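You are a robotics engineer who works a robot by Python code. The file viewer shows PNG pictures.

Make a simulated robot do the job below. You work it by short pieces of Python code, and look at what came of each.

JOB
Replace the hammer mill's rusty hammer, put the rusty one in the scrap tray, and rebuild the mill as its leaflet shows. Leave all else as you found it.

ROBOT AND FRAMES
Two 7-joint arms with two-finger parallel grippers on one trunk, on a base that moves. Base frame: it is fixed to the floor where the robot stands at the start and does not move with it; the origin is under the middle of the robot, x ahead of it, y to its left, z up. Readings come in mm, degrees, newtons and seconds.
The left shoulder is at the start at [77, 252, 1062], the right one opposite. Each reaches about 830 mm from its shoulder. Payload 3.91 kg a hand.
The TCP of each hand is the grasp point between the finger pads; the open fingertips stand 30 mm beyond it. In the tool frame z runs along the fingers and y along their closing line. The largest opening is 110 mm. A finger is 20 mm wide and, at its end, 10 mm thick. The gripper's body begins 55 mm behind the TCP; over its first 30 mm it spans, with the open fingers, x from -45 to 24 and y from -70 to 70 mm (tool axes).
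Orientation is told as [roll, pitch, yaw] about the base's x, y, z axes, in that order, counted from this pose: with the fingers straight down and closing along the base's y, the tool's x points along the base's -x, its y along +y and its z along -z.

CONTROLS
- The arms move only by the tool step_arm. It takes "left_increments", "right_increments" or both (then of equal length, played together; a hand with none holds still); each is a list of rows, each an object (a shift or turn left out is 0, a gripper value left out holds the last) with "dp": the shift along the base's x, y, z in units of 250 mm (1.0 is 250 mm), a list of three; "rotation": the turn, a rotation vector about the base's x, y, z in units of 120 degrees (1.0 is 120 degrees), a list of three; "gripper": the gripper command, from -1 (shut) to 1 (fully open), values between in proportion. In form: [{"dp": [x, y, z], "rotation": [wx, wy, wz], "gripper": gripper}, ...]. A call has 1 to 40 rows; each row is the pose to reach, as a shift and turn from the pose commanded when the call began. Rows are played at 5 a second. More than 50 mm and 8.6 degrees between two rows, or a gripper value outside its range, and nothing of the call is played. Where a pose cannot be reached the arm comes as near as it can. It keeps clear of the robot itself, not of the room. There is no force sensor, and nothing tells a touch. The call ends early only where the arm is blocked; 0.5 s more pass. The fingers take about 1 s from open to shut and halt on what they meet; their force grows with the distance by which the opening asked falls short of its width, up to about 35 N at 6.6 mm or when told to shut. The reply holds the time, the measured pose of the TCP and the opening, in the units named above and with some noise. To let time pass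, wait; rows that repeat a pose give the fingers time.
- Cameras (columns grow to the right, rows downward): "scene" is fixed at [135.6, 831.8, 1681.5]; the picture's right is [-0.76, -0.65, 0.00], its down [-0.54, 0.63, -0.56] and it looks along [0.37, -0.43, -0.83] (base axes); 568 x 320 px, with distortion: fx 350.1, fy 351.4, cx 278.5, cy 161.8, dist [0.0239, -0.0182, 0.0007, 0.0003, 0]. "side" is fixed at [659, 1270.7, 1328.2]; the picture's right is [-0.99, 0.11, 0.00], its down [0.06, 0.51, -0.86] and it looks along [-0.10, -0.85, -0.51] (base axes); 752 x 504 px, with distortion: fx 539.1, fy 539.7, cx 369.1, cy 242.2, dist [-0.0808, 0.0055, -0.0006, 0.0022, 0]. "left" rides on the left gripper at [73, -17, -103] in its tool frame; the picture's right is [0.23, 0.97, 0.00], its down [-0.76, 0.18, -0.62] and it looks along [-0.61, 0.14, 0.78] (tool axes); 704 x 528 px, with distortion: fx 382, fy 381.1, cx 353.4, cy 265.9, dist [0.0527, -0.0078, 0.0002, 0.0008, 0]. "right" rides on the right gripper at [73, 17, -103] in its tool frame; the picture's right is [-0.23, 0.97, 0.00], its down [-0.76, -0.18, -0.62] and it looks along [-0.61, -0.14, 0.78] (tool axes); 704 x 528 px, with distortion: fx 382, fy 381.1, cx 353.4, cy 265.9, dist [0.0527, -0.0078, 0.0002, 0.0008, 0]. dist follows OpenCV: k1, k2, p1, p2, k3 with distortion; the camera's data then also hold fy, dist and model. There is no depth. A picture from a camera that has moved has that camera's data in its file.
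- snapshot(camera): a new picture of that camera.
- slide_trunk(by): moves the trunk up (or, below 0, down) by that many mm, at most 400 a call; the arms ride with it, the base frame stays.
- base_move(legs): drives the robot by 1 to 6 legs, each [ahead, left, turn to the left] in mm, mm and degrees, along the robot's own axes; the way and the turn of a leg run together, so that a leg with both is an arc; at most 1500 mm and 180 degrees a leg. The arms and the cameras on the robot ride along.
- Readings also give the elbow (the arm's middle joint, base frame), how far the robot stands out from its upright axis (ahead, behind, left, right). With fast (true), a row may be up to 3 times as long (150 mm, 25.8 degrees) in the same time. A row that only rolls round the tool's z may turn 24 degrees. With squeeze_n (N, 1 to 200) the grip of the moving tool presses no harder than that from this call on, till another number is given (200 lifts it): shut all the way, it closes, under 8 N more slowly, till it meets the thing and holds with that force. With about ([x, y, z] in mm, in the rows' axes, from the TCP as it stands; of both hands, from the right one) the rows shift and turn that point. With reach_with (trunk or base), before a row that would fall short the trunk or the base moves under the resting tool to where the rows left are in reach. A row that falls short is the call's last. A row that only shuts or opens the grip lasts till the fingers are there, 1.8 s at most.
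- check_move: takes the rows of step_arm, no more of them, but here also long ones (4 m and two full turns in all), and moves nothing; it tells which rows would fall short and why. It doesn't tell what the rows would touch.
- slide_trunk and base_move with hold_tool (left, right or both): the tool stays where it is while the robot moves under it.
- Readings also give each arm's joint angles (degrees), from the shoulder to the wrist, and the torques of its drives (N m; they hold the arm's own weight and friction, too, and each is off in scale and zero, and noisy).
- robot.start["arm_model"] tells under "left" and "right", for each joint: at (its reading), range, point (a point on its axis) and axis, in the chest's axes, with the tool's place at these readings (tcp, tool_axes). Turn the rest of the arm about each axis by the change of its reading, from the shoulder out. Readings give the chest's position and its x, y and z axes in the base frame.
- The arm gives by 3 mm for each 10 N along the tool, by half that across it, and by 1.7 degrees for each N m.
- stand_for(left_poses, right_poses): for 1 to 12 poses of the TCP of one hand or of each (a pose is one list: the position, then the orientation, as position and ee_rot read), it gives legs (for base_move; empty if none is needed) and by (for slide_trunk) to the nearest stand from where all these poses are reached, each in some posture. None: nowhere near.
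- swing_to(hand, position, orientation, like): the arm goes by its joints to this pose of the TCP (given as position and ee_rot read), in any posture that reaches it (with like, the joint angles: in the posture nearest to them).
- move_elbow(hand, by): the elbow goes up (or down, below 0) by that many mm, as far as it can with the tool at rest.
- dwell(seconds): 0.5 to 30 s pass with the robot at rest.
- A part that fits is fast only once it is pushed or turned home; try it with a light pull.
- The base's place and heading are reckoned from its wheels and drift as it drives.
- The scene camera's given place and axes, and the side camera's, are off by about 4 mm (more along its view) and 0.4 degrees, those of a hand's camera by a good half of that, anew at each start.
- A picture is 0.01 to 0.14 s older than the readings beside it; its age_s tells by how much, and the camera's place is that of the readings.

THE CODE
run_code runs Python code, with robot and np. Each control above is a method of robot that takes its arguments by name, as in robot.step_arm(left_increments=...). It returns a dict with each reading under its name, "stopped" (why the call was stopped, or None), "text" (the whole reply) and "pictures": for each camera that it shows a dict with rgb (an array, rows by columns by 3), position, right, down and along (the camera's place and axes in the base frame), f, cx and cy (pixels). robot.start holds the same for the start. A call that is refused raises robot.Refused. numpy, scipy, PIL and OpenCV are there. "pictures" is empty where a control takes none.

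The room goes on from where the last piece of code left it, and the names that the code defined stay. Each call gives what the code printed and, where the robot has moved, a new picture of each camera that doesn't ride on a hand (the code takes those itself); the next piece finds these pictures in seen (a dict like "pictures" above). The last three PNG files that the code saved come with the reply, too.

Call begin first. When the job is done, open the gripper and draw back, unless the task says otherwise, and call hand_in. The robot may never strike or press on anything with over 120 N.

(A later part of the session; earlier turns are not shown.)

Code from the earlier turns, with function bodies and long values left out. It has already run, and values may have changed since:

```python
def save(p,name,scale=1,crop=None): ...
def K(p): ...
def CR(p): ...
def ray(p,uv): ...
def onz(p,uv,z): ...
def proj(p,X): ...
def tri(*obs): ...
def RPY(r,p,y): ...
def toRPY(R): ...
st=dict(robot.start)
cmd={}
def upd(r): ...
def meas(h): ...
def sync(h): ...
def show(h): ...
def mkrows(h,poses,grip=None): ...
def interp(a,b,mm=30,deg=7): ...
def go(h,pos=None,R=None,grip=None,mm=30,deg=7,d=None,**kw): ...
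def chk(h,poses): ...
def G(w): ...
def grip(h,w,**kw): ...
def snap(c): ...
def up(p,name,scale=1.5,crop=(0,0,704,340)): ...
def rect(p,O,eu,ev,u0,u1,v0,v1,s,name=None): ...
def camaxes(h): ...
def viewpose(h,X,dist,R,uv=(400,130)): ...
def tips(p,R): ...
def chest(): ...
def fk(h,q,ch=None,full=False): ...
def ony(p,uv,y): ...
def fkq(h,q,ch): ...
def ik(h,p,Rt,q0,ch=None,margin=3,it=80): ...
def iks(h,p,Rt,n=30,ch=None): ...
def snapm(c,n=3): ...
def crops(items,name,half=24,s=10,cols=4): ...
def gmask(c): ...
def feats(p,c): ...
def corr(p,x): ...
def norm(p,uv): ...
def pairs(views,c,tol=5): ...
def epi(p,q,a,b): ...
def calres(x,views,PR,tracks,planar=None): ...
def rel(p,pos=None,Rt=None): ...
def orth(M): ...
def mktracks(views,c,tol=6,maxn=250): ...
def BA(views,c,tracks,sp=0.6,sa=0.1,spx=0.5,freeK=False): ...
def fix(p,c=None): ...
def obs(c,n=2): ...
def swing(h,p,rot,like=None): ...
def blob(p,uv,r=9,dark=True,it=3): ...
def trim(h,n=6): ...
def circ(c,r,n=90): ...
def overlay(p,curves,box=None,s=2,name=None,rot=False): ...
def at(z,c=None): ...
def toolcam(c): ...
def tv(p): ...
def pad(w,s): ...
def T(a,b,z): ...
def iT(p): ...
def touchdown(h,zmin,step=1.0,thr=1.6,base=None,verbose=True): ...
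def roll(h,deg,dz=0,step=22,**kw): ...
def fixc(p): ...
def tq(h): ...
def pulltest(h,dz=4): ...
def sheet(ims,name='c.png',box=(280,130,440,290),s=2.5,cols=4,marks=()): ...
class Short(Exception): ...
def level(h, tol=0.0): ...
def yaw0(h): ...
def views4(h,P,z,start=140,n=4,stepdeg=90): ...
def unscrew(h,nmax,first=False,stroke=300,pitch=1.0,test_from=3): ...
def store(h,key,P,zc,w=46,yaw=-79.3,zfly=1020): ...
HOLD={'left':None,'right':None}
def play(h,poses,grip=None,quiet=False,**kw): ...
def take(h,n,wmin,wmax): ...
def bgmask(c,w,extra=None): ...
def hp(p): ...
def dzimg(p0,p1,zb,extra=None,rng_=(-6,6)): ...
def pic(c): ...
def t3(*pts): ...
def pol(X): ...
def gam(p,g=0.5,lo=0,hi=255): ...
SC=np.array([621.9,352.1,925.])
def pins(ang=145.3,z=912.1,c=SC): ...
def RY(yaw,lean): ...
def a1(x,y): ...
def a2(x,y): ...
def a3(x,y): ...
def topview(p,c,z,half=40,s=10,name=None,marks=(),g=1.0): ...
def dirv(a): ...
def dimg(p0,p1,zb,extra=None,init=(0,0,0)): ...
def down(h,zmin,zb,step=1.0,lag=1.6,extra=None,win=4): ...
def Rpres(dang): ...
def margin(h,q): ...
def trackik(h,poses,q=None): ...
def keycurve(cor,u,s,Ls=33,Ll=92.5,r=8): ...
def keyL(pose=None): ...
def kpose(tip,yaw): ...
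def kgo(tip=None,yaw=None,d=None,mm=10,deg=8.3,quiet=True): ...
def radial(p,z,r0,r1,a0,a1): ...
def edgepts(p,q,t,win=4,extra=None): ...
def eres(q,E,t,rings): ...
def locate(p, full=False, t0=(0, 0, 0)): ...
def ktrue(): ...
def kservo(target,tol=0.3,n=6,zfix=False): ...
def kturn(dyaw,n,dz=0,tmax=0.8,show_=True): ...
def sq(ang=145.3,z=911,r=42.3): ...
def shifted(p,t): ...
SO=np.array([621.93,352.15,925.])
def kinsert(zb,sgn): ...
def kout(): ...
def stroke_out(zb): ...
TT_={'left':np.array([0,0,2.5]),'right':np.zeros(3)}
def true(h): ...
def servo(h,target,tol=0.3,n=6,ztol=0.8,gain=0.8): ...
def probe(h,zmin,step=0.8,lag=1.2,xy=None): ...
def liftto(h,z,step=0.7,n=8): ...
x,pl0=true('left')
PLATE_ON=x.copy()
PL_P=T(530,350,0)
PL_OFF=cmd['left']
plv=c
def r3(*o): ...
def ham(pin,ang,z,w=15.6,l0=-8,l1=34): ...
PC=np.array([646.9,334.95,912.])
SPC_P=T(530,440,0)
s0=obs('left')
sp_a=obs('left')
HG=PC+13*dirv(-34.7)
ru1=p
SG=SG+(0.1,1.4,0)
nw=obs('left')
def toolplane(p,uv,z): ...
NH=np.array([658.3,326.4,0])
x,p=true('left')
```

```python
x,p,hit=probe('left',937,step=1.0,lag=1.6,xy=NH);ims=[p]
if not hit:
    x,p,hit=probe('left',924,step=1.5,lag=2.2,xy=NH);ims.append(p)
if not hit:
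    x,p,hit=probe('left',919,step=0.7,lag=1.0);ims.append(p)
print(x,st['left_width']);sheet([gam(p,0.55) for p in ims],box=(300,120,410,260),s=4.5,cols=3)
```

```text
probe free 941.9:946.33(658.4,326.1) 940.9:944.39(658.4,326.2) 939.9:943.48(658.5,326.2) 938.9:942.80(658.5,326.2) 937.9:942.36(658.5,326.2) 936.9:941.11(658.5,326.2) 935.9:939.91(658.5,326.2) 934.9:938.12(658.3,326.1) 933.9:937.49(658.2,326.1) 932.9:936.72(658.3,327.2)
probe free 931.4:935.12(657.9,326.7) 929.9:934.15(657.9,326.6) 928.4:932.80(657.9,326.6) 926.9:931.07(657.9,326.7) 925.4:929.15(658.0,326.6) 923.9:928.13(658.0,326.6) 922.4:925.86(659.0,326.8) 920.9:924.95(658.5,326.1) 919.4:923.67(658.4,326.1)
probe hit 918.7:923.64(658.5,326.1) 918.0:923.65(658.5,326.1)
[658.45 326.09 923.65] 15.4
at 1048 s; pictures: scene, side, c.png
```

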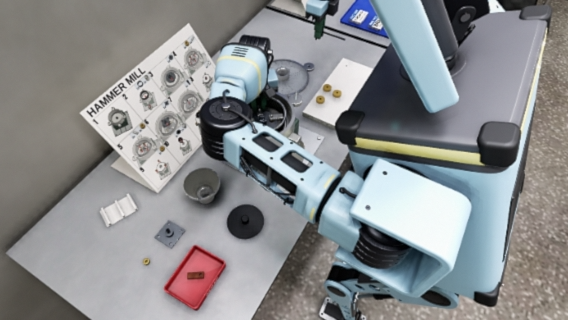

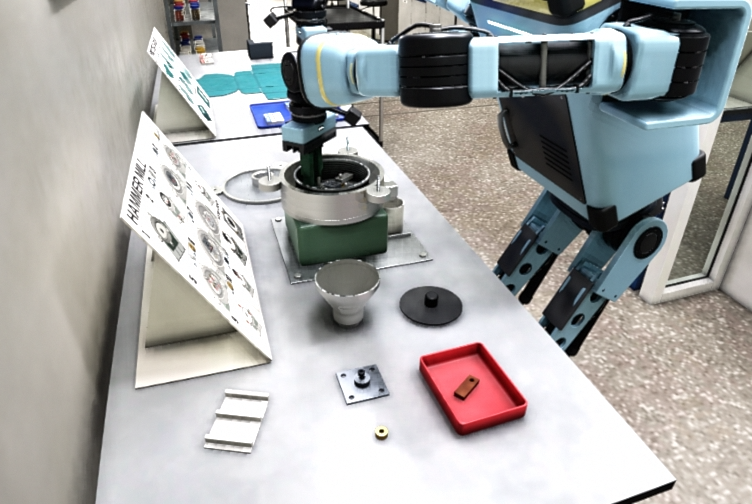

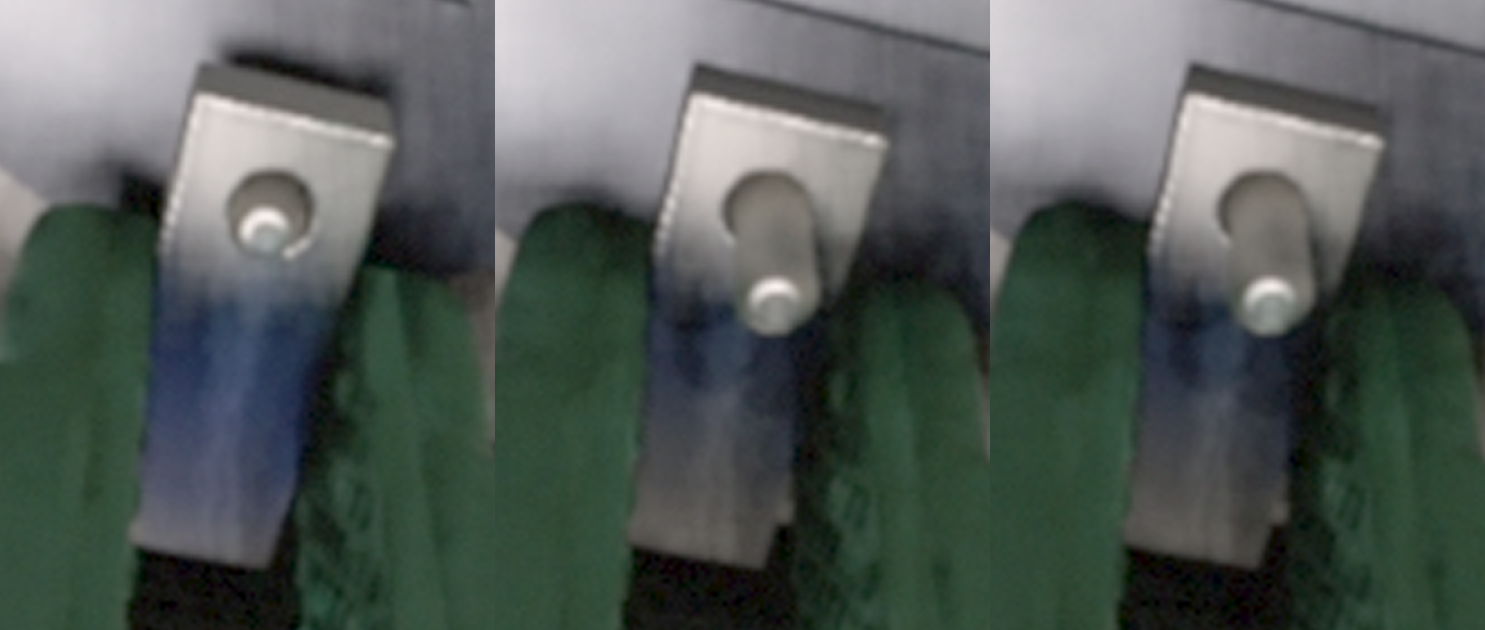

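```python
go('left',d=(0,0,1.5));grip('left',25);go('left',d=(0,0,10),mm=3);go('left',at(950,HG),mm=5);x,p=true('left');q1=shifted(obs('left'),TT_['left'])
go('left',at(962,SO),mm=8,grip=G(60));roll('left',90);x,p=true('left');q2=shifted(obs('left'),TT_['left'])
roll('left',90);x,p=true('left');q3=shifted(obs('left'),TT_['left'])
ims=[]
for p in (q1,q2,q3):
    uv=proj(p,at(900,PC)+dirv(-34.7)*8);u0,v0=int(uv[0])-55,max(0,int(uv[1])-55)
    ims.append(overlay(gam(p,0.7),[ham(PC,-34.7,898),circ(at(898,PC),3.5),circ(at(912,PC),2)],(u0,v0,u0+110,v0+110),4.8))
save(np.hstack(ims),'c.png')
```

```text
left pos [658.5 325.4 922.6] rot [0.0, 0.3, -34.7] w 15.2 err [-0.65 -2.32  3.06] [ 0.17  0.25 -0.2 ] q [ 112   -3 -101   70  -86   80 -153]
left pos [658.8 325.6 920.7] rot [0.0, 0.3, -34.7] w 24.8 err [-0.35 -2.12  1.16] [ 0.17  0.25 -0.2 ] q [ 112   -3 -101   70  -87   80 -153]
left pos [660.2 325.7 929.2] rot [0.0, 0.2, -34.7] w 24.8 err [ 1.05 -2.02 -0.34] [ 0.11  0.16 -0.2 ] q [ 113   -3 -100   70  -86   80 -153]
left pos [657.9 326.8 951.3] rot [0.0, 0.2, -34.7] w 24.8 err [ 0.31 -0.75  1.3 ] [ 0.11  0.16 -0.2 ] q [ 115   -3  -99   71  -85   82 -152]
left pos [621.1 351.8 961.7] rot [0.0, 0.2, -34.7] w 60.4 err [-0.83 -0.35 -0.3 ] [ 0.11  0.16 -0.2 ] q [ 119    5 -100   86  -84   81 -146]
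at 1058 s; pictures: scene, side, c.png
```

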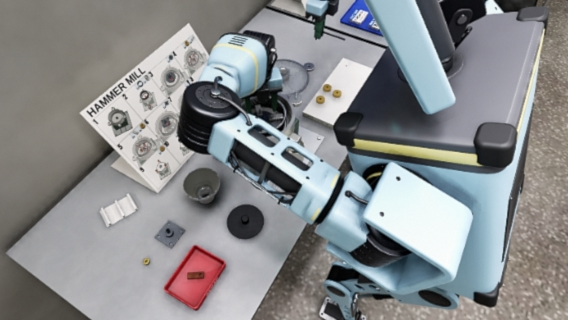

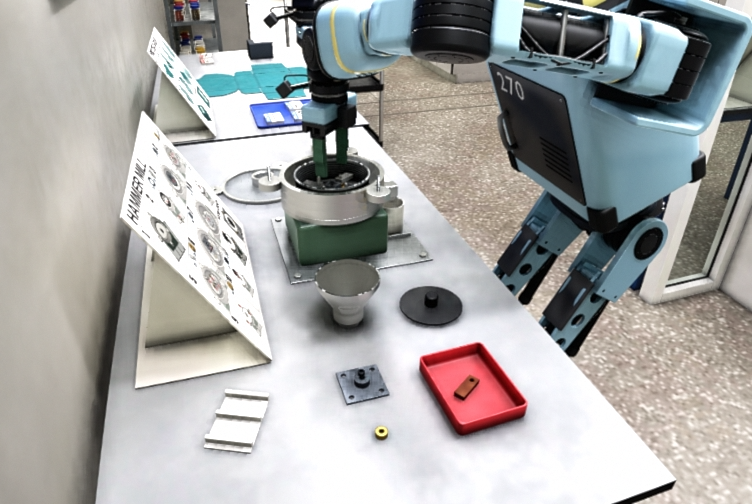

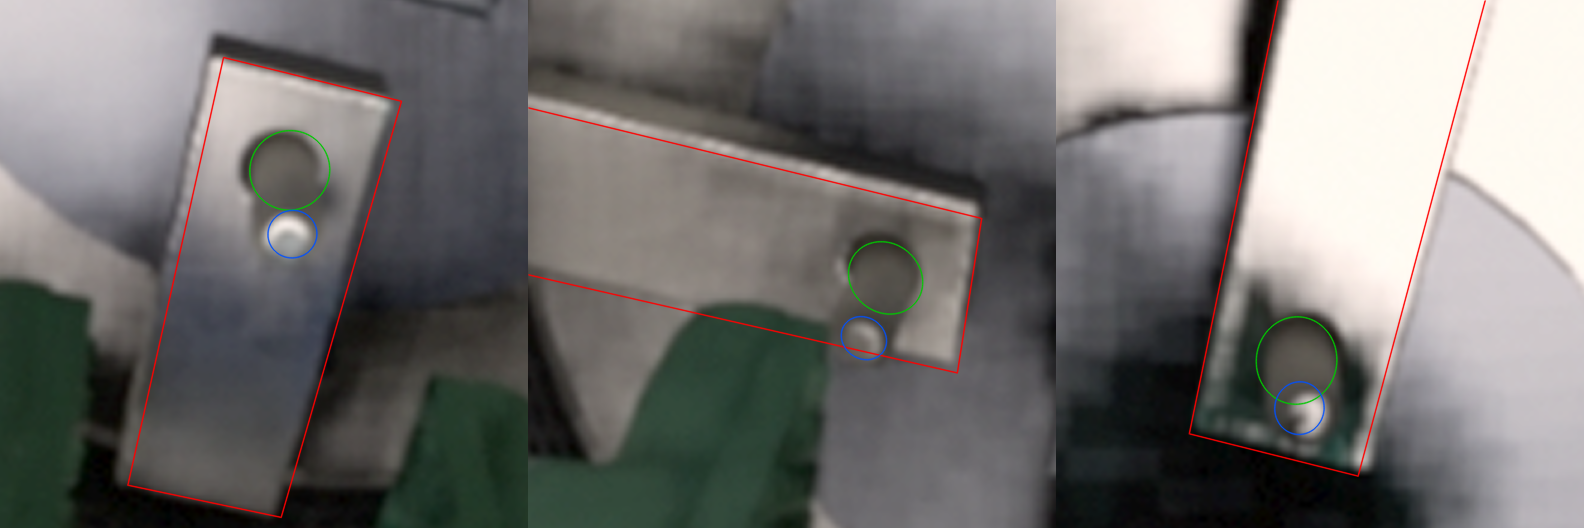

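```python
go('left',at(1003,SO),(0,0,55),grip=G(26),deg=8);go('left',T(520,150,1003),(0,0,40));go('left',T(540,330,950));go('left',at(870,SPC_P));go('left',at(830,SPC_P),mm=10);go('left',at(820,SPC_P),mm=4)
p=obs('left');topview(fixc(p),SPC_P,786,20,18,'c.png',[SPC_P,circ(at(786,SPC_P),8)]);
```

```text
left pos [ 621.1  350.8 1003.8] rot [-0.1, 0.1, 55.1] w 29.9 err [-0.83 -1.35  0.8 ] [-0.14 -0.02  0.1 ] q [ 125    5 -100   86  -77   82  -57]
left pos [ 637.8  547.1 1005.6] rot [0.0, 0.4, 39.8] w 26.3 err [ 3.59 -1.84  2.6 ] [-0.26  0.31 -0.2 ] q [ 125   31 -101   94  -80   84  -90]
left pos [619.6 727.4 949.8] rot [0.0, 0.4, 39.8] w 26.3 err [-0.84 -2.12 -0.2 ] [-0.26  0.31 -0.2 ] q [ 121   51 -106   91  -85   80 -112]
left pos [590.5 834.2 870.8] rot [0.1, 0.3, 39.8] w 26.3 err [ 0.31 -1.55  0.8 ] [-0.12  0.29 -0.2 ] q [ 114   59 -109   82  -87   71 -128]
left pos [590.2 833.1 831.7] rot [0.1, 0.3, 39.8] w 26.3 err [ 0.01 -2.65  1.7 ] [-0.12  0.29 -0.2 ] q [ 109   57 -110   79  -88   67 -129]
left pos [591.8 833.1 821.2] rot [0.1, 0.2, 39.8] w 26.3 err [ 1.61 -2.65  1.2 ] [-0.05  0.22 -0.2 ] q [ 108   56 -110   78  -88   66 -129]
at 1070 s; pictures: scene, side, c.png
```

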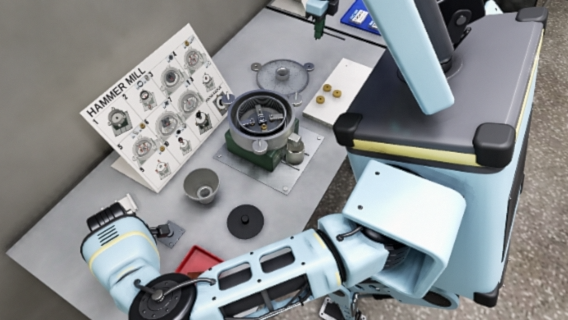

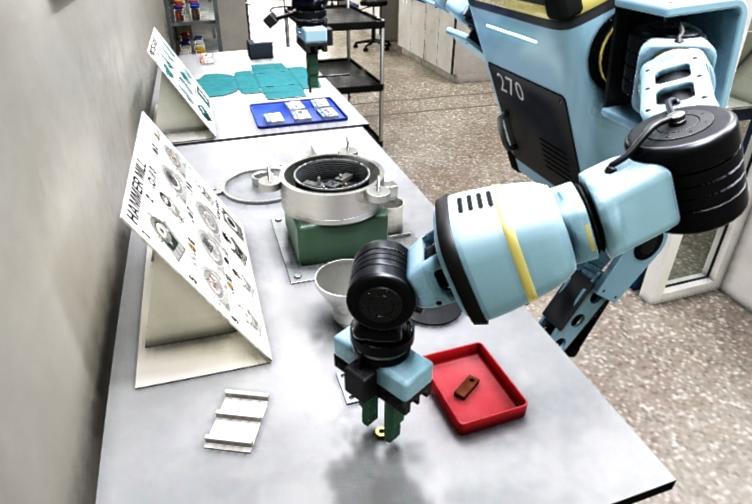

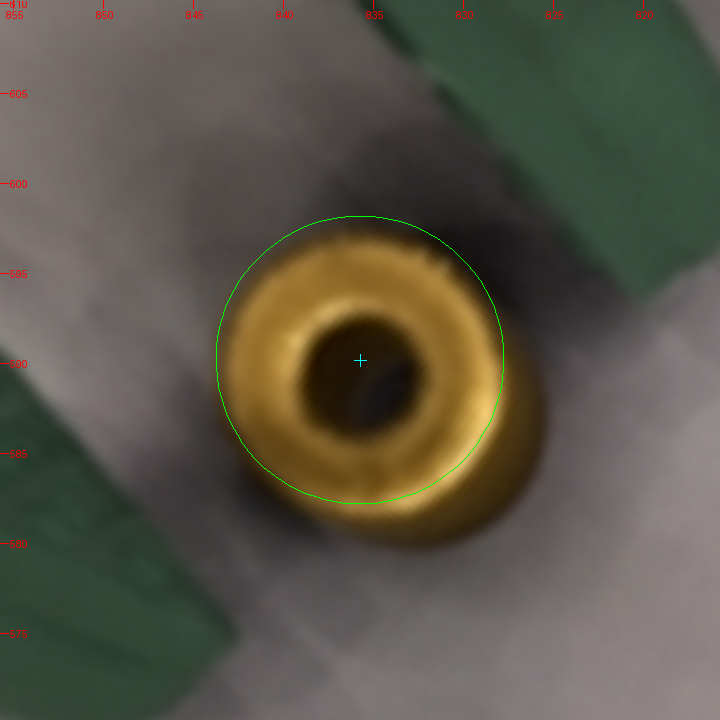

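```python
import inspect
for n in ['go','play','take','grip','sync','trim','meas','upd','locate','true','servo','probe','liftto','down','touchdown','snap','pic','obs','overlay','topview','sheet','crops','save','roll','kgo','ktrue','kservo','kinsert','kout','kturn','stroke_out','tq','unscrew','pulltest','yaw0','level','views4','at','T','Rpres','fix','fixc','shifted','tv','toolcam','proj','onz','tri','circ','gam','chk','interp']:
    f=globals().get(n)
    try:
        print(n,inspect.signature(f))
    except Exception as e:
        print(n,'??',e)
print(cmd)
print({k:v for k,v in st.items() if k not in('pictures','text')} if isinstance(st,dict) else st)
p=snap('left')
save(p['rgb'],'l')
```

```text
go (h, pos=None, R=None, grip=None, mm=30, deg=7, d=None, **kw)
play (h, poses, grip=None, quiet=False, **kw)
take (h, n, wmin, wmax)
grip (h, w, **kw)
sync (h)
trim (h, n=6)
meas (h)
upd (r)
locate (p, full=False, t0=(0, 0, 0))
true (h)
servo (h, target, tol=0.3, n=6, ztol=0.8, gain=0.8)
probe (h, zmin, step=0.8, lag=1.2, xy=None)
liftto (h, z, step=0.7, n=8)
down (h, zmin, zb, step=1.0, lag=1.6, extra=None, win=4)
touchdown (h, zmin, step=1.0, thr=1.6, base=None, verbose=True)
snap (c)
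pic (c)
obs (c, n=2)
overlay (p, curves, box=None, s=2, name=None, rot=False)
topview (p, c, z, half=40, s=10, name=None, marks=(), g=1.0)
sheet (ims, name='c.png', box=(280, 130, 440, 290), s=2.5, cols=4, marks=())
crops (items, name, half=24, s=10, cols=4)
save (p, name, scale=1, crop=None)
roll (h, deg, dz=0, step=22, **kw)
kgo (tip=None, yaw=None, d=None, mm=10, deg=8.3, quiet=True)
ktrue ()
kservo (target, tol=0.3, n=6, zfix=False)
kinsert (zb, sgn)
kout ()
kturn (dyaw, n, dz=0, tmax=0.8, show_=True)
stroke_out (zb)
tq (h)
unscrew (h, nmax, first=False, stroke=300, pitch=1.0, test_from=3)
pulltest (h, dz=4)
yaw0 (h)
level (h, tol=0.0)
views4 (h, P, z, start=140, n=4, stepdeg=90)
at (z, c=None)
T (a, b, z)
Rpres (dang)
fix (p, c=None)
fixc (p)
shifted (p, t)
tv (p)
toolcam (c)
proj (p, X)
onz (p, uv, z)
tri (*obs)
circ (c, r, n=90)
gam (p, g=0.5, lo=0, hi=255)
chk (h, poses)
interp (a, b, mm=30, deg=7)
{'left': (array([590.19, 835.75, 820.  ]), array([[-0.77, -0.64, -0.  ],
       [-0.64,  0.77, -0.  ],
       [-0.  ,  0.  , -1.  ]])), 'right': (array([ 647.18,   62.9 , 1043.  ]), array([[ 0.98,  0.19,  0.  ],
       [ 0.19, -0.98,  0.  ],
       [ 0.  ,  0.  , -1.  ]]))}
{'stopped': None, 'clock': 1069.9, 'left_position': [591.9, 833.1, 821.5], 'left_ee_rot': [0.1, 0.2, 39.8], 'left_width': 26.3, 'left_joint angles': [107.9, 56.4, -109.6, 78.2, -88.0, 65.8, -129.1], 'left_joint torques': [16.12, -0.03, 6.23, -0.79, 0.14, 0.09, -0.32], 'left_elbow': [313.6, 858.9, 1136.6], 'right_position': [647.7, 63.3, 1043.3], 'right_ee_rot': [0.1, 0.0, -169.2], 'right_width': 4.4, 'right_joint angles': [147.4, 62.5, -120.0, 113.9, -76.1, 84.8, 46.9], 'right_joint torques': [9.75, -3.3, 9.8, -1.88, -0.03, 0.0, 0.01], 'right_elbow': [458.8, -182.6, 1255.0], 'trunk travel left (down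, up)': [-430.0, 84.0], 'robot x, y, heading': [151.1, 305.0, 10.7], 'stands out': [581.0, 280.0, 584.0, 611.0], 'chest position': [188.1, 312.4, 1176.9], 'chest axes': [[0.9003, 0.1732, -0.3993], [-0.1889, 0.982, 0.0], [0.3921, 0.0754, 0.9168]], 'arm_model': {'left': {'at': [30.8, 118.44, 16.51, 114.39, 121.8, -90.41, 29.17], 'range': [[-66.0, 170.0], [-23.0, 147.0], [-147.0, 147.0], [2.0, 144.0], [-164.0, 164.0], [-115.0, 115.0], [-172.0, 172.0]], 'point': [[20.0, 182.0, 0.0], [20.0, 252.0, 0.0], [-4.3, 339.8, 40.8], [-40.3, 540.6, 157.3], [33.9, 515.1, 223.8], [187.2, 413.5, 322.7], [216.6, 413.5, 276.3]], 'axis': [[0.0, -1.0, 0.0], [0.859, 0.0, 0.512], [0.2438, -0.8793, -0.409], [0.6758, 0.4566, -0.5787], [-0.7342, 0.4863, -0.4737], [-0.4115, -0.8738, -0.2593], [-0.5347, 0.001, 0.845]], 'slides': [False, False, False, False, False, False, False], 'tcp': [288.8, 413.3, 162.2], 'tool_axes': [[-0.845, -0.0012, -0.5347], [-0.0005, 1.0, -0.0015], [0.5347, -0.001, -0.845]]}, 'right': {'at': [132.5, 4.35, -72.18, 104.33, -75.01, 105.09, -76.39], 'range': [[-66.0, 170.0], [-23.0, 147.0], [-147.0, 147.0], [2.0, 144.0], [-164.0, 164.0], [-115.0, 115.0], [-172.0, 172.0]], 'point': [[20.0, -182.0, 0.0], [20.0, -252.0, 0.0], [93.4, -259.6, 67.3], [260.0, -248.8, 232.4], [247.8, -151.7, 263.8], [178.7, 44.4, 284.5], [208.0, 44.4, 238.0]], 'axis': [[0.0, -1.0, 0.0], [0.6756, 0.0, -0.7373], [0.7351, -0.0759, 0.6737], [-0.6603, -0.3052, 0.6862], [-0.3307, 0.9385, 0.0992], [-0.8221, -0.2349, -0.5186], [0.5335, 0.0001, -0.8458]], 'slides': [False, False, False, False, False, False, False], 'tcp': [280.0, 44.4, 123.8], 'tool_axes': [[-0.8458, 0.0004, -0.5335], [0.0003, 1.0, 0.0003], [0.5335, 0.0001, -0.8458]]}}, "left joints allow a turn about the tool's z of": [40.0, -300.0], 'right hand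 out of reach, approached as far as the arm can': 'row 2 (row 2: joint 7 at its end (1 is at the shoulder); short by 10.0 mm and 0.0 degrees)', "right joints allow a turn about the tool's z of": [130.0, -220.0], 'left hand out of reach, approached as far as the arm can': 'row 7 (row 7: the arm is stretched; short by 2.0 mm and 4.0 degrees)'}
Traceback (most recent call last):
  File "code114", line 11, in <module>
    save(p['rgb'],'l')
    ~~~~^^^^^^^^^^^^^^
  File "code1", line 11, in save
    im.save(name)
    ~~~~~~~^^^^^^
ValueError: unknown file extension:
at 1070 s; pictures: none, as the robot has not moved
```

```python
p=snap('left')
save(p,'l.png')
```

```text
at 1070 s; pictures: l.png
```

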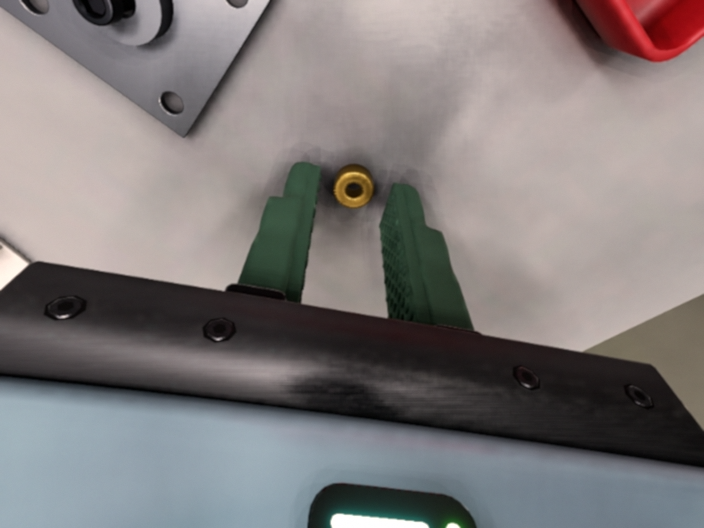

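```python
go('left',at(820,SPC_P+np.array([-0.9,-0.1,0])),quiet=True)
go('left',at(812,SPC_P+np.array([-0.9,-0.1,0])),mm=4,quiet=True)
go('left',d=(0,0,-2.2),mm=1.2,quiet=True)
a=pic('left')
take('left',12,13,17.5)
b=pic('left')
go('left',d=(0,0,8),mm=3,quiet=True)
go('left',d=(0,0,22),mm=8)
c=pic('left')
sheet([a,b,c,sp_a],'c.png',box=(290,140,420,270),s=3)
```

```text
grip 15.0
left pos [588.7 833.7 841.7] rot [0.1, 0.1, 40.0] w 15.0 err [-0.59 -1.95  1.9 ] [ 0.01  0.14 -0.  ] q [ 110   58 -109   80  -88   68 -128]
at 1076 s; pictures: scene, side, c.png
```

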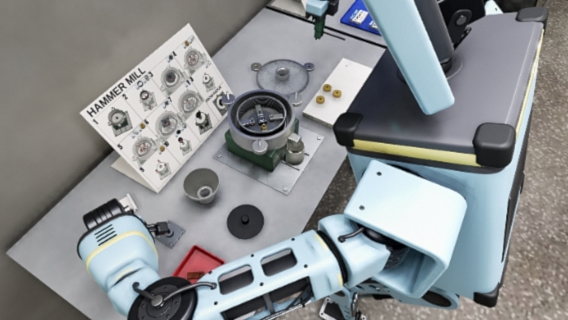

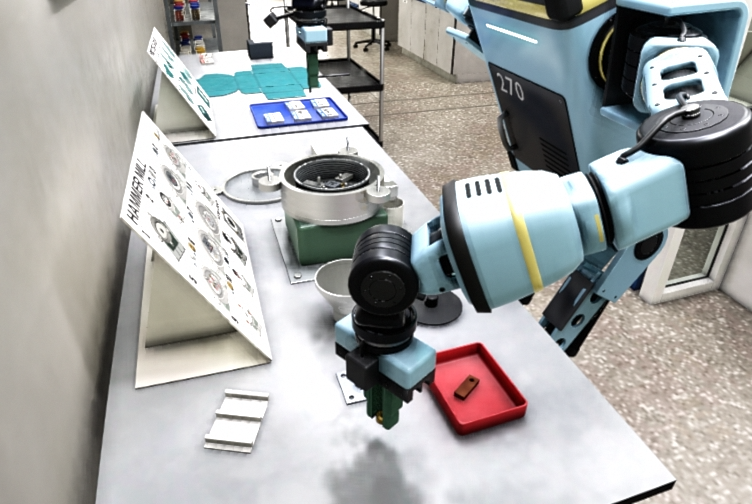

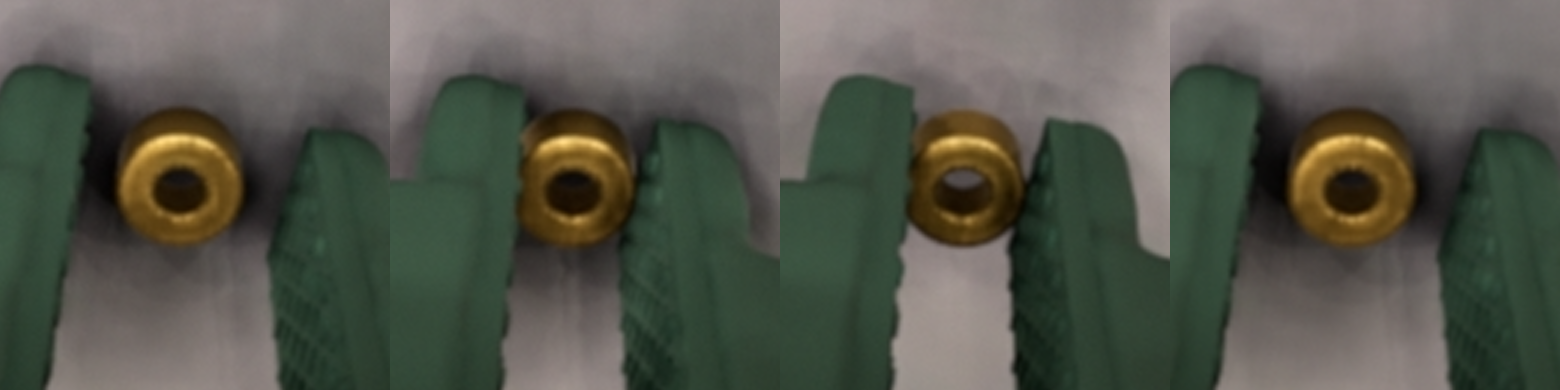

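```python
sp_c=c
go('left',T(540,400,930),RPY(0,0,30),mm=15,deg=4,quiet=True)
go('left',T(540,330,960),RPY(0,0,25),mm=15,deg=4,quiet=True)
go('left',T(520,150,1000),RPY(0,0,0),mm=15,deg=4,quiet=True)
go('left',at(1000,PC),RPY(0,0,-34.5),mm=15,deg=4)
go('left',at(960,PC),mm=8,quiet=True)
print(TT_)
x=servo('left',at(952,(646.7,334.9)))
p=pic('left')
sheet([p,s0,sp_c],'c.png',box=(290,140,420,270),s=4)
save(p,'l.png')
```

```text
left pos [ 648.9  332.3 1000.5] rot [0.1, 0.1, -34.3] w 15.0 err [ 2.   -2.65  0.5 ] [0.14 0.03 0.2 ] q [ 122    0  -97   76  -80   85 -150]
{'left': array([-0.25, -2.4 ,  3.8 ]), 'right': array([0., 0., 0.])}
servo 5 [646.81 335.14 951.84] cmd [647.02 336.23 948.68]
at 1089 s; pictures: scene, side, c.png, l.png
```

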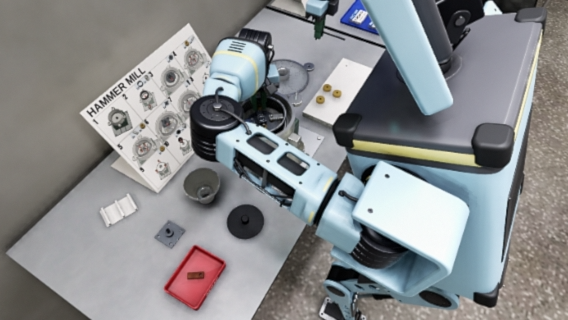

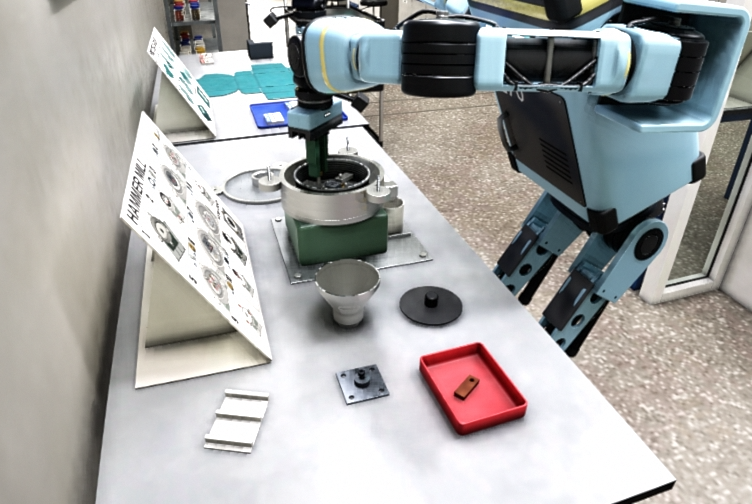

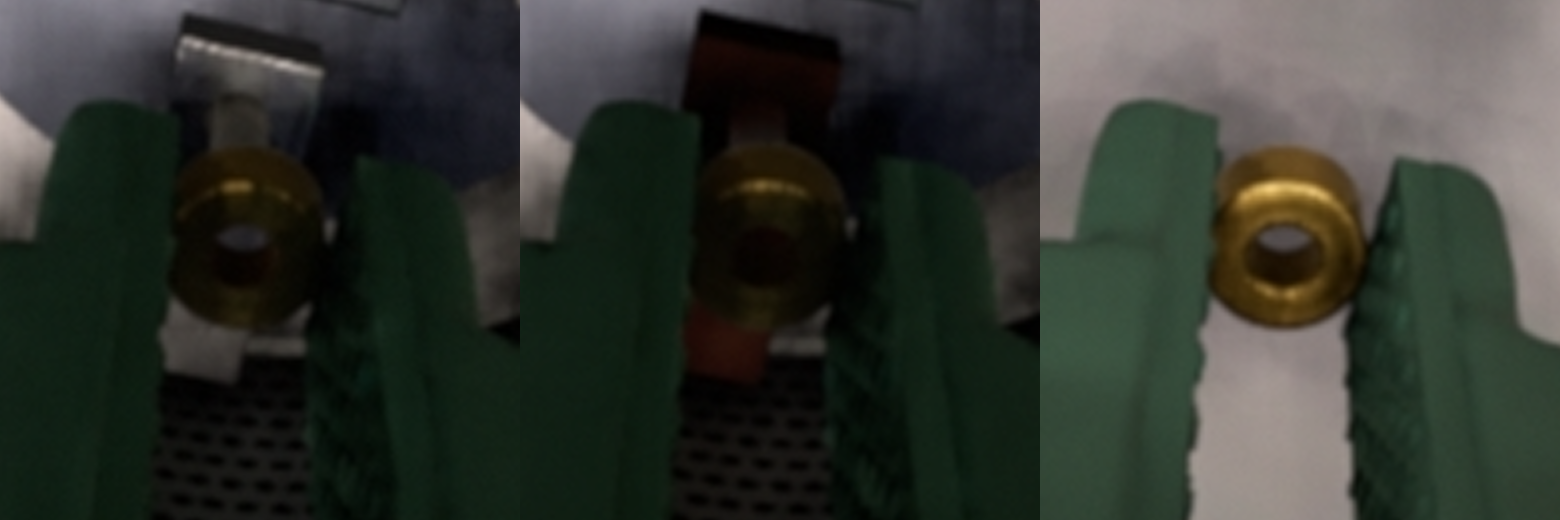

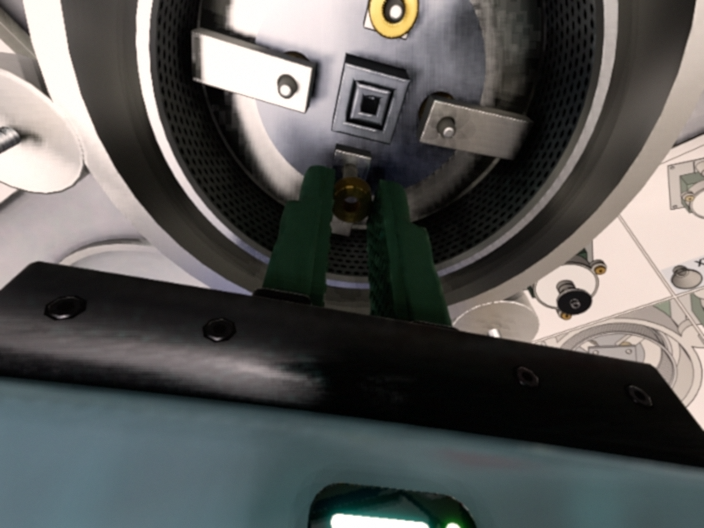

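```python
tg=(646.85,335.1)
x,p,hit=probe('left',937,xy=tg)
print(x,hit,st['left_width'])
sheet([p,s0],'c.png',box=(290,140,420,270),s=4)
```

```text
probe free 947.9:951.99(646.5,334.8) 947.1:951.39(646.5,334.7) 946.3:950.32(646.4,334.8) 945.5:949.32(647.0,335.1) 944.7:948.27(647.4,335.4) 943.9:947.58(646.9,335.1) 943.1:946.97(646.7,334.8) 942.3:945.80(646.0,335.5) 941.5:944.71(646.5,335.1) 940.7:944.16(647.0,335.2) 939.9:943.67(647.0,335.2) 939.1:943.13(646.9,335.3) 938.3:942.39(646.9,334.9) 937.5:941.45(646.9,334.9) 936.7:941.03(646.9,335.0) 935.9:939.95(646.9,335.1) 935.1:938.88(646.8,335.0) 934.3:938.22(646.9,335.0) 933.5:936.64(647.0,335.3)
[646.97 335.31 936.64] False 15.0
at 1098 s; pictures: scene, side, c.png
```

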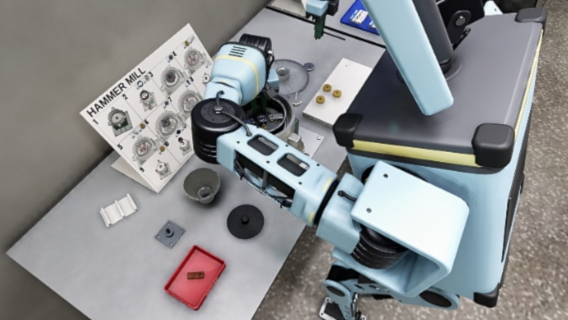

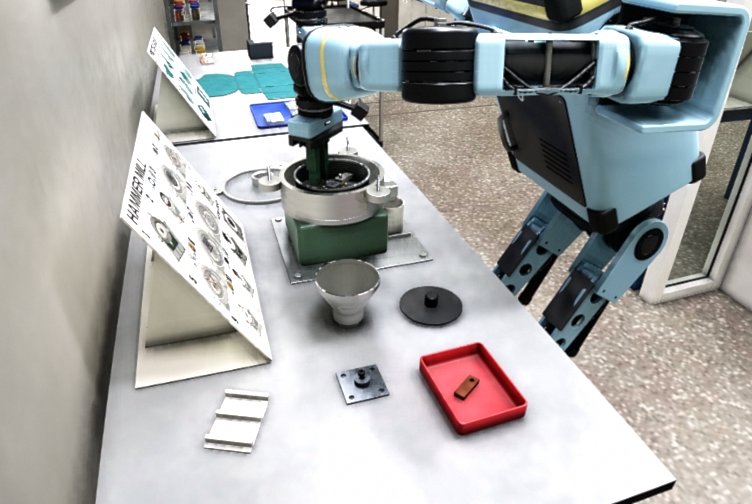

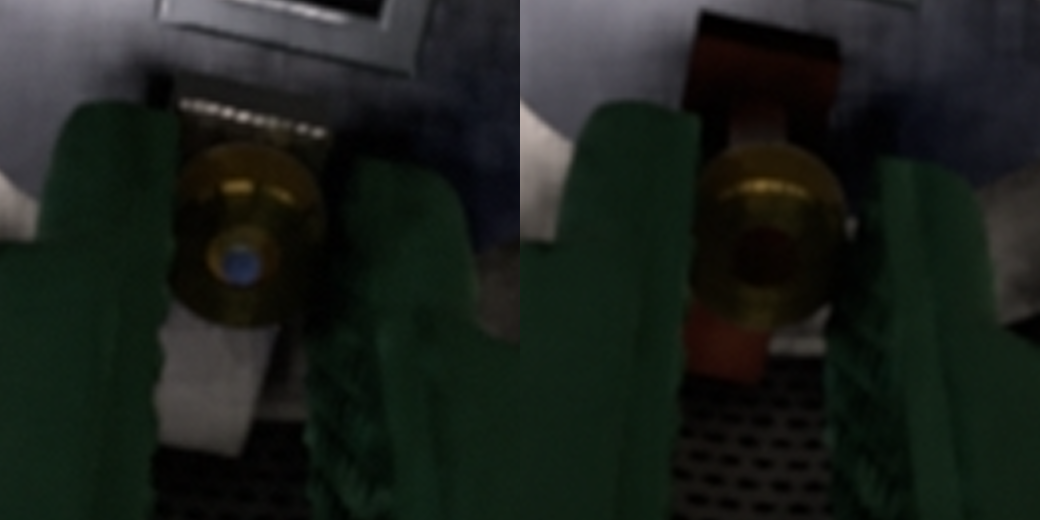

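```python
x,p,hit=probe('left',930.3,xy=tg)
print(x,hit,st['left_width'])
a=pic('left')
grip('left',22,quiet=True);HOLD['left']=None
b=pic('left')
go('left',d=(0,0,20),mm=5,quiet=True)
go('left',d=(0,0,25),mm=10,quiet=True)
grip('left',60,quiet=True)
x,c=true('left');print(x)
sheet([a,b,c],'c.png',box=(290,110,420,270),s=4)
save(c,'l.png')
```

```text
probe free 932.7:936.39(647.0,335.5) 931.9:935.25(646.9,335.3) 931.1:933.63(646.7,334.8) 930.3:933.53(646.6,334.7) 929.5:932.50(646.9,334.8) 928.7:932.24(646.9,335.2) 927.9:931.55(647.0,335.2) 927.1:931.13(647.0,335.2) 926.3:930.11(647.0,335.2)
[647.   335.21 930.11] False 15.0
[647.35 334.33 974.73]
at 1106 s; pictures: scene, side, c.png, l.png
```

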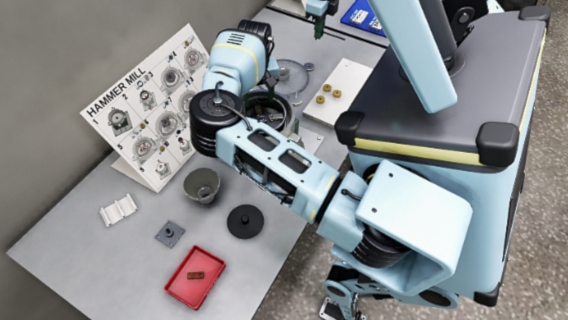

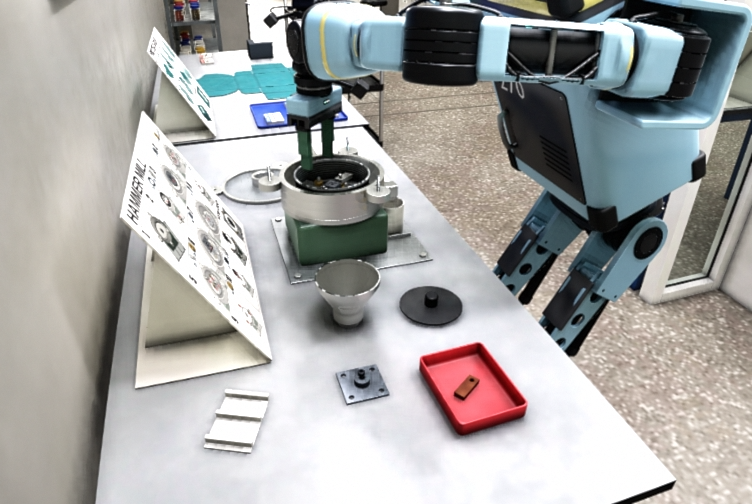

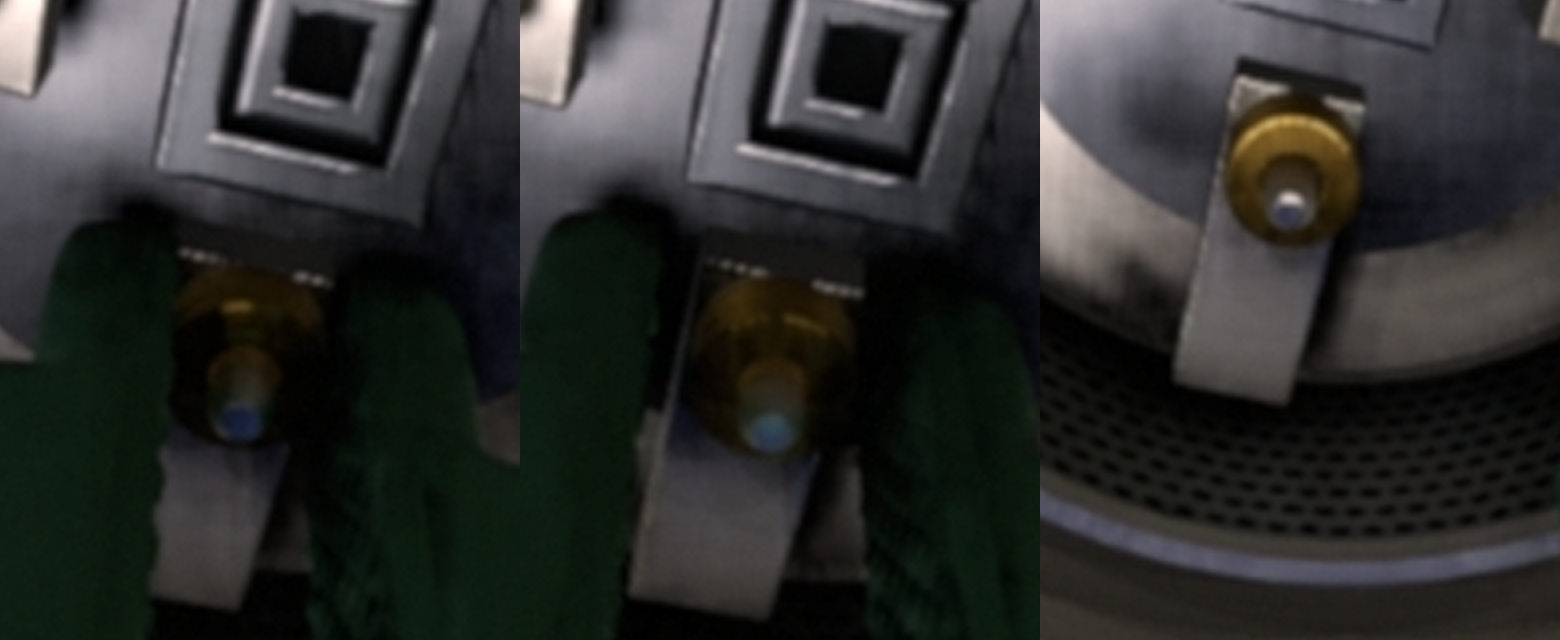

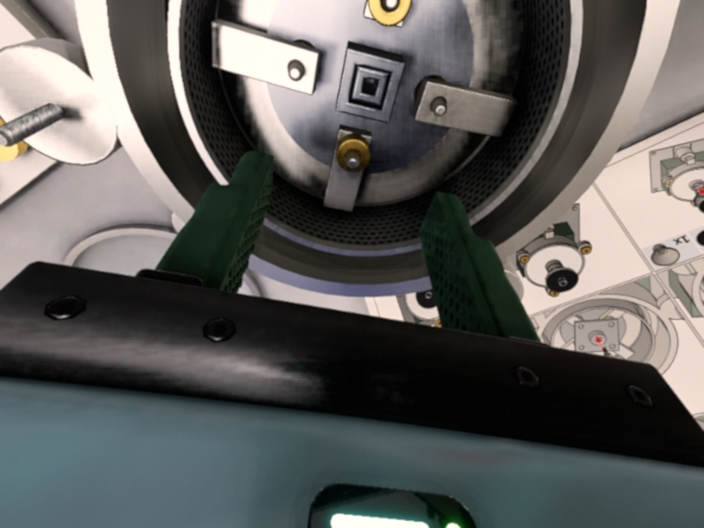

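```python
go('left',at(995,SO),RPY(0,0,10.3),mm=15,deg=5)
x,p=true('left');print(x);rot_done=p
q=shifted(p,TT_['left'])
cur=[circ(at(912,SC)+30*dirv(145.3-90*i),2.5) for i in range(4)]+[circ(at(906,SC)+30*dirv(145.3-180*i),8) for i in range(2)]
save(p,'l.png')
overlay(q,cur,box=(220,0,500,240),s=4,name='o.png')
```

```text
left pos [622.9 350.2 995.7] rot [0.3, 0.0, 10.4] w 60.3 err [ 0.97 -1.95  0.7 ] [0.3  0.05 0.1 ] q [ 122    5  -99   85  -80   83 -101]
[621.38 350.22 998.29]
at 1108 s; pictures: scene, side, l.png, o.png
```

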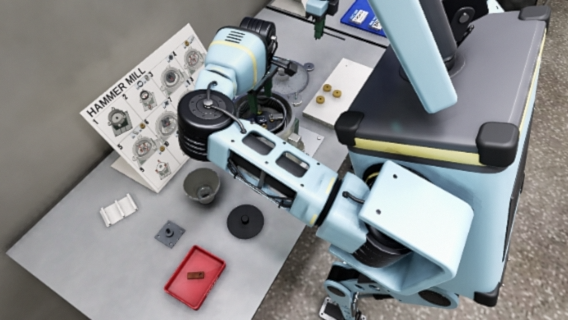

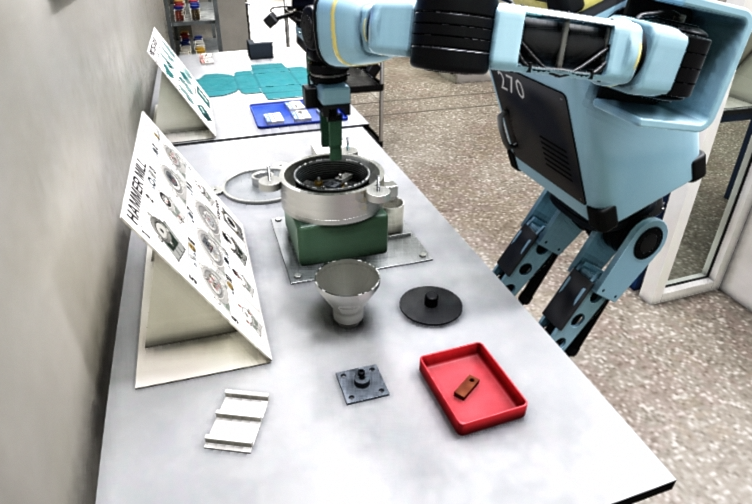

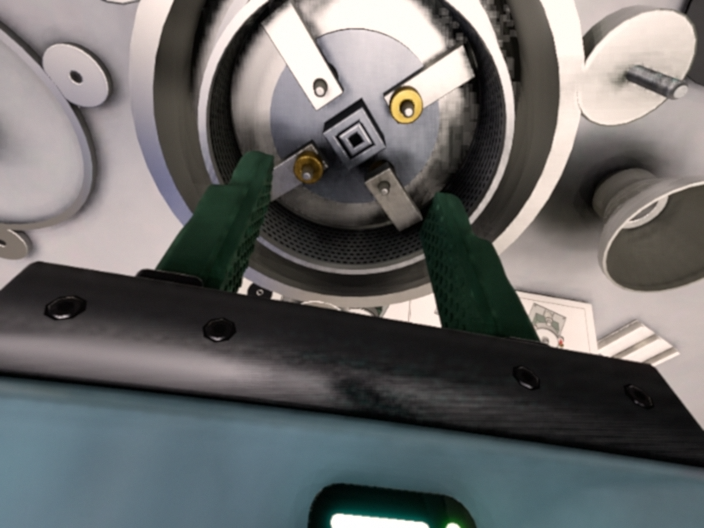

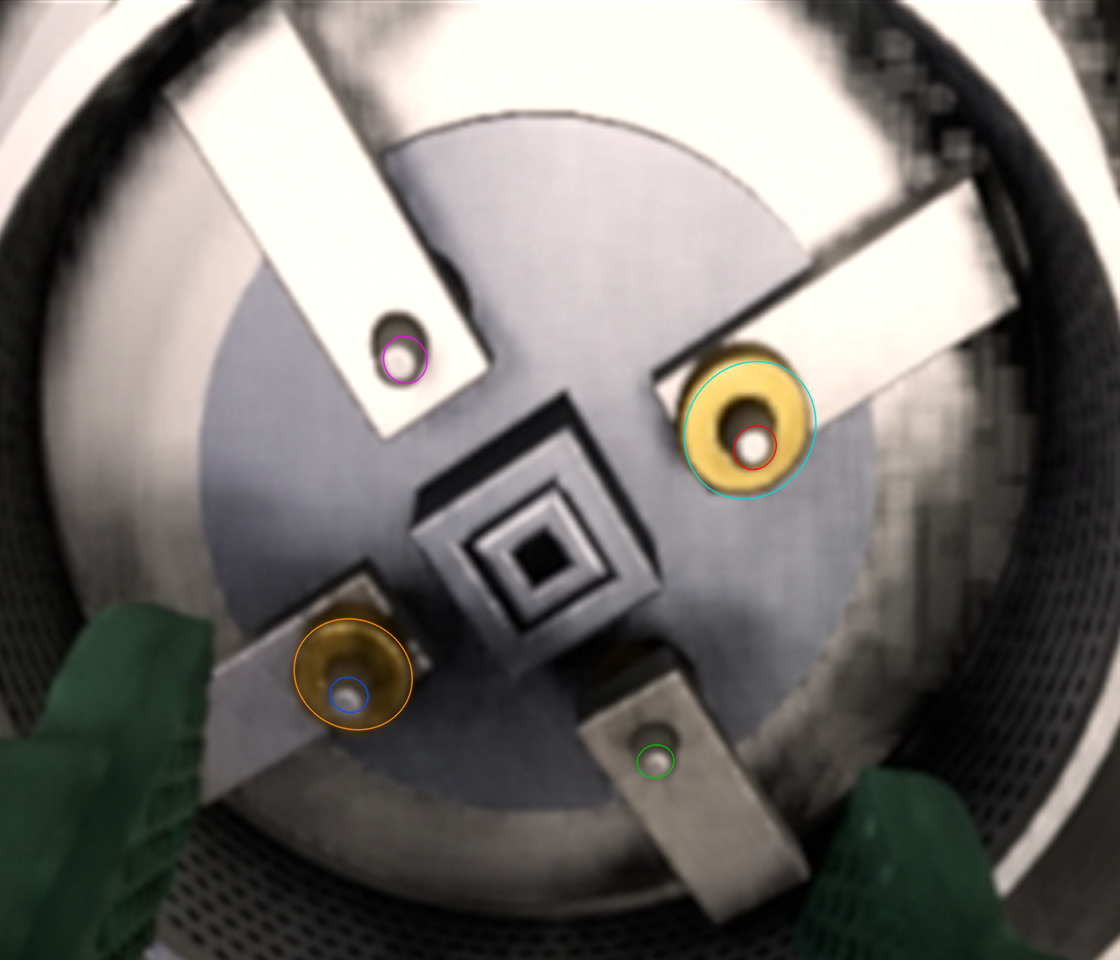

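```python
print(PL_OFF,PLATE_ON)
go('left',T(520,150,1000),quiet=True)
go('left',T(530,350,960),quiet=True)
grip('left',34,quiet=True)
go('left',at(845,PL_P),mm=20)
a=pic('left')
save(a,'l.png');save(plv if isinstance(plv,dict) else plv[0],'l2.png')
print(type(plv),a['cmd'][0],(plv if isinstance(plv,dict) else plv[0])['cmd'][0])
```

```text
(array([606.9 , 747.32, 813.  ]), array([[-0.98, -0.18, -0.  ],
       [-0.18,  0.98,  0.  ],
       [-0.  ,  0.  , -1.  ]])) [622.28 352.17 942.23]
left pos [608.1 744.4 845.8] rot [0.1, 0.1, 10.3] w 38.2 err [ 1.2  -2.92  0.8 ] [ 0.08  0.12 -0.  ] q [ 112   51 -110   88  -90   68 -144]
<class 'dict'> [606.9  747.32 845.  ] [606.9  747.32 853.  ]
at 1117 s; pictures: scene, side, l.png, l2.png
```

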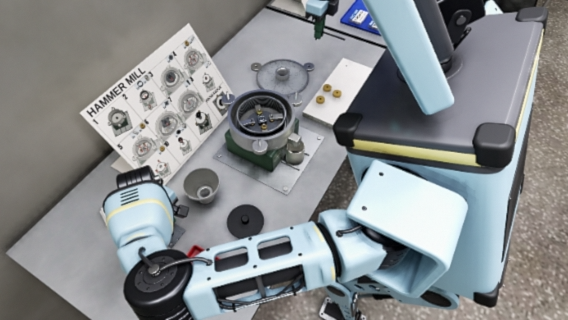

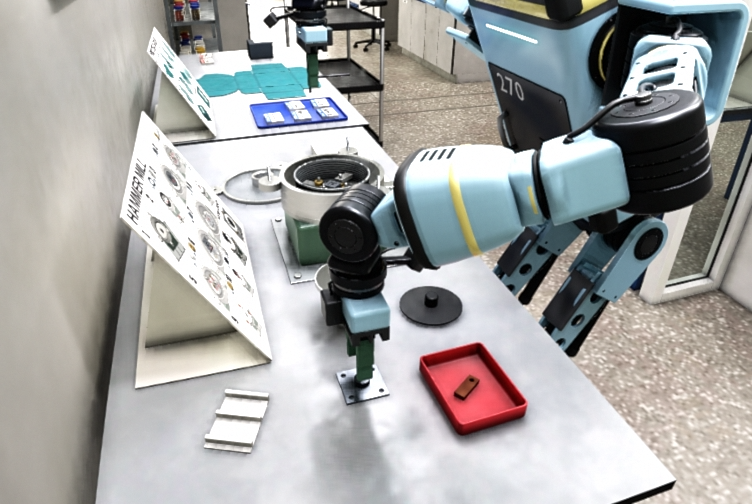

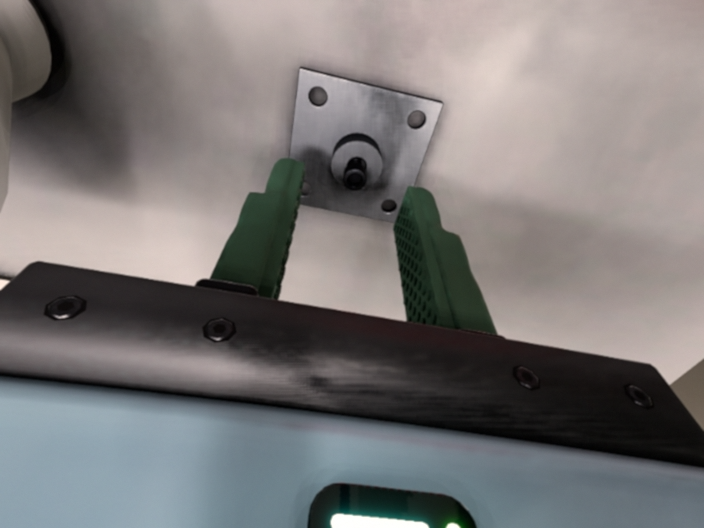

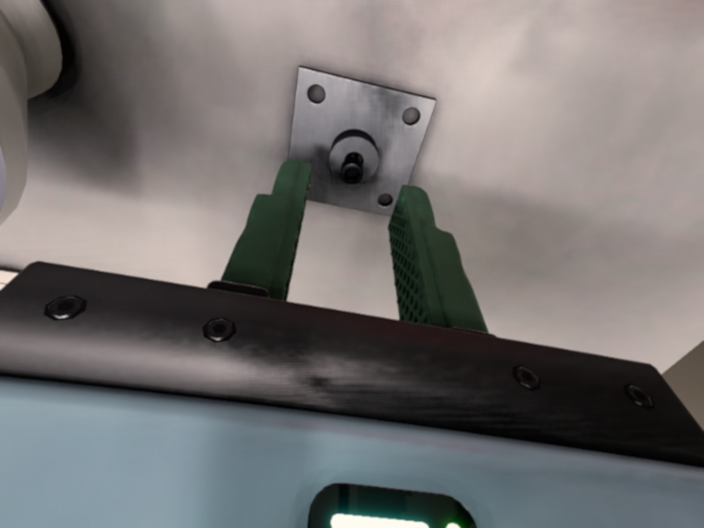

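```python
go('left',at(820,PL_P),mm=8,quiet=True)
go('left',at(814,PL_P),mm=2)
a=pic('left')
sheet([a,pl0],'c.png',box=(260,80,470,270),s=3.6)
print(pl0['w'],pl0['cmd'][0])
```

```text
left pos [608.7 744.3 814.1] rot [0.2, 0.2, 10.4] w 33.8 err [ 1.8  -3.02  0.1 ] [0.16 0.23 0.1 ] q [ 108   50 -111   85  -92   65 -144]
21.5 [622.63 353.51 938.98]
at 1119 s; pictures: scene, side, c.png
```

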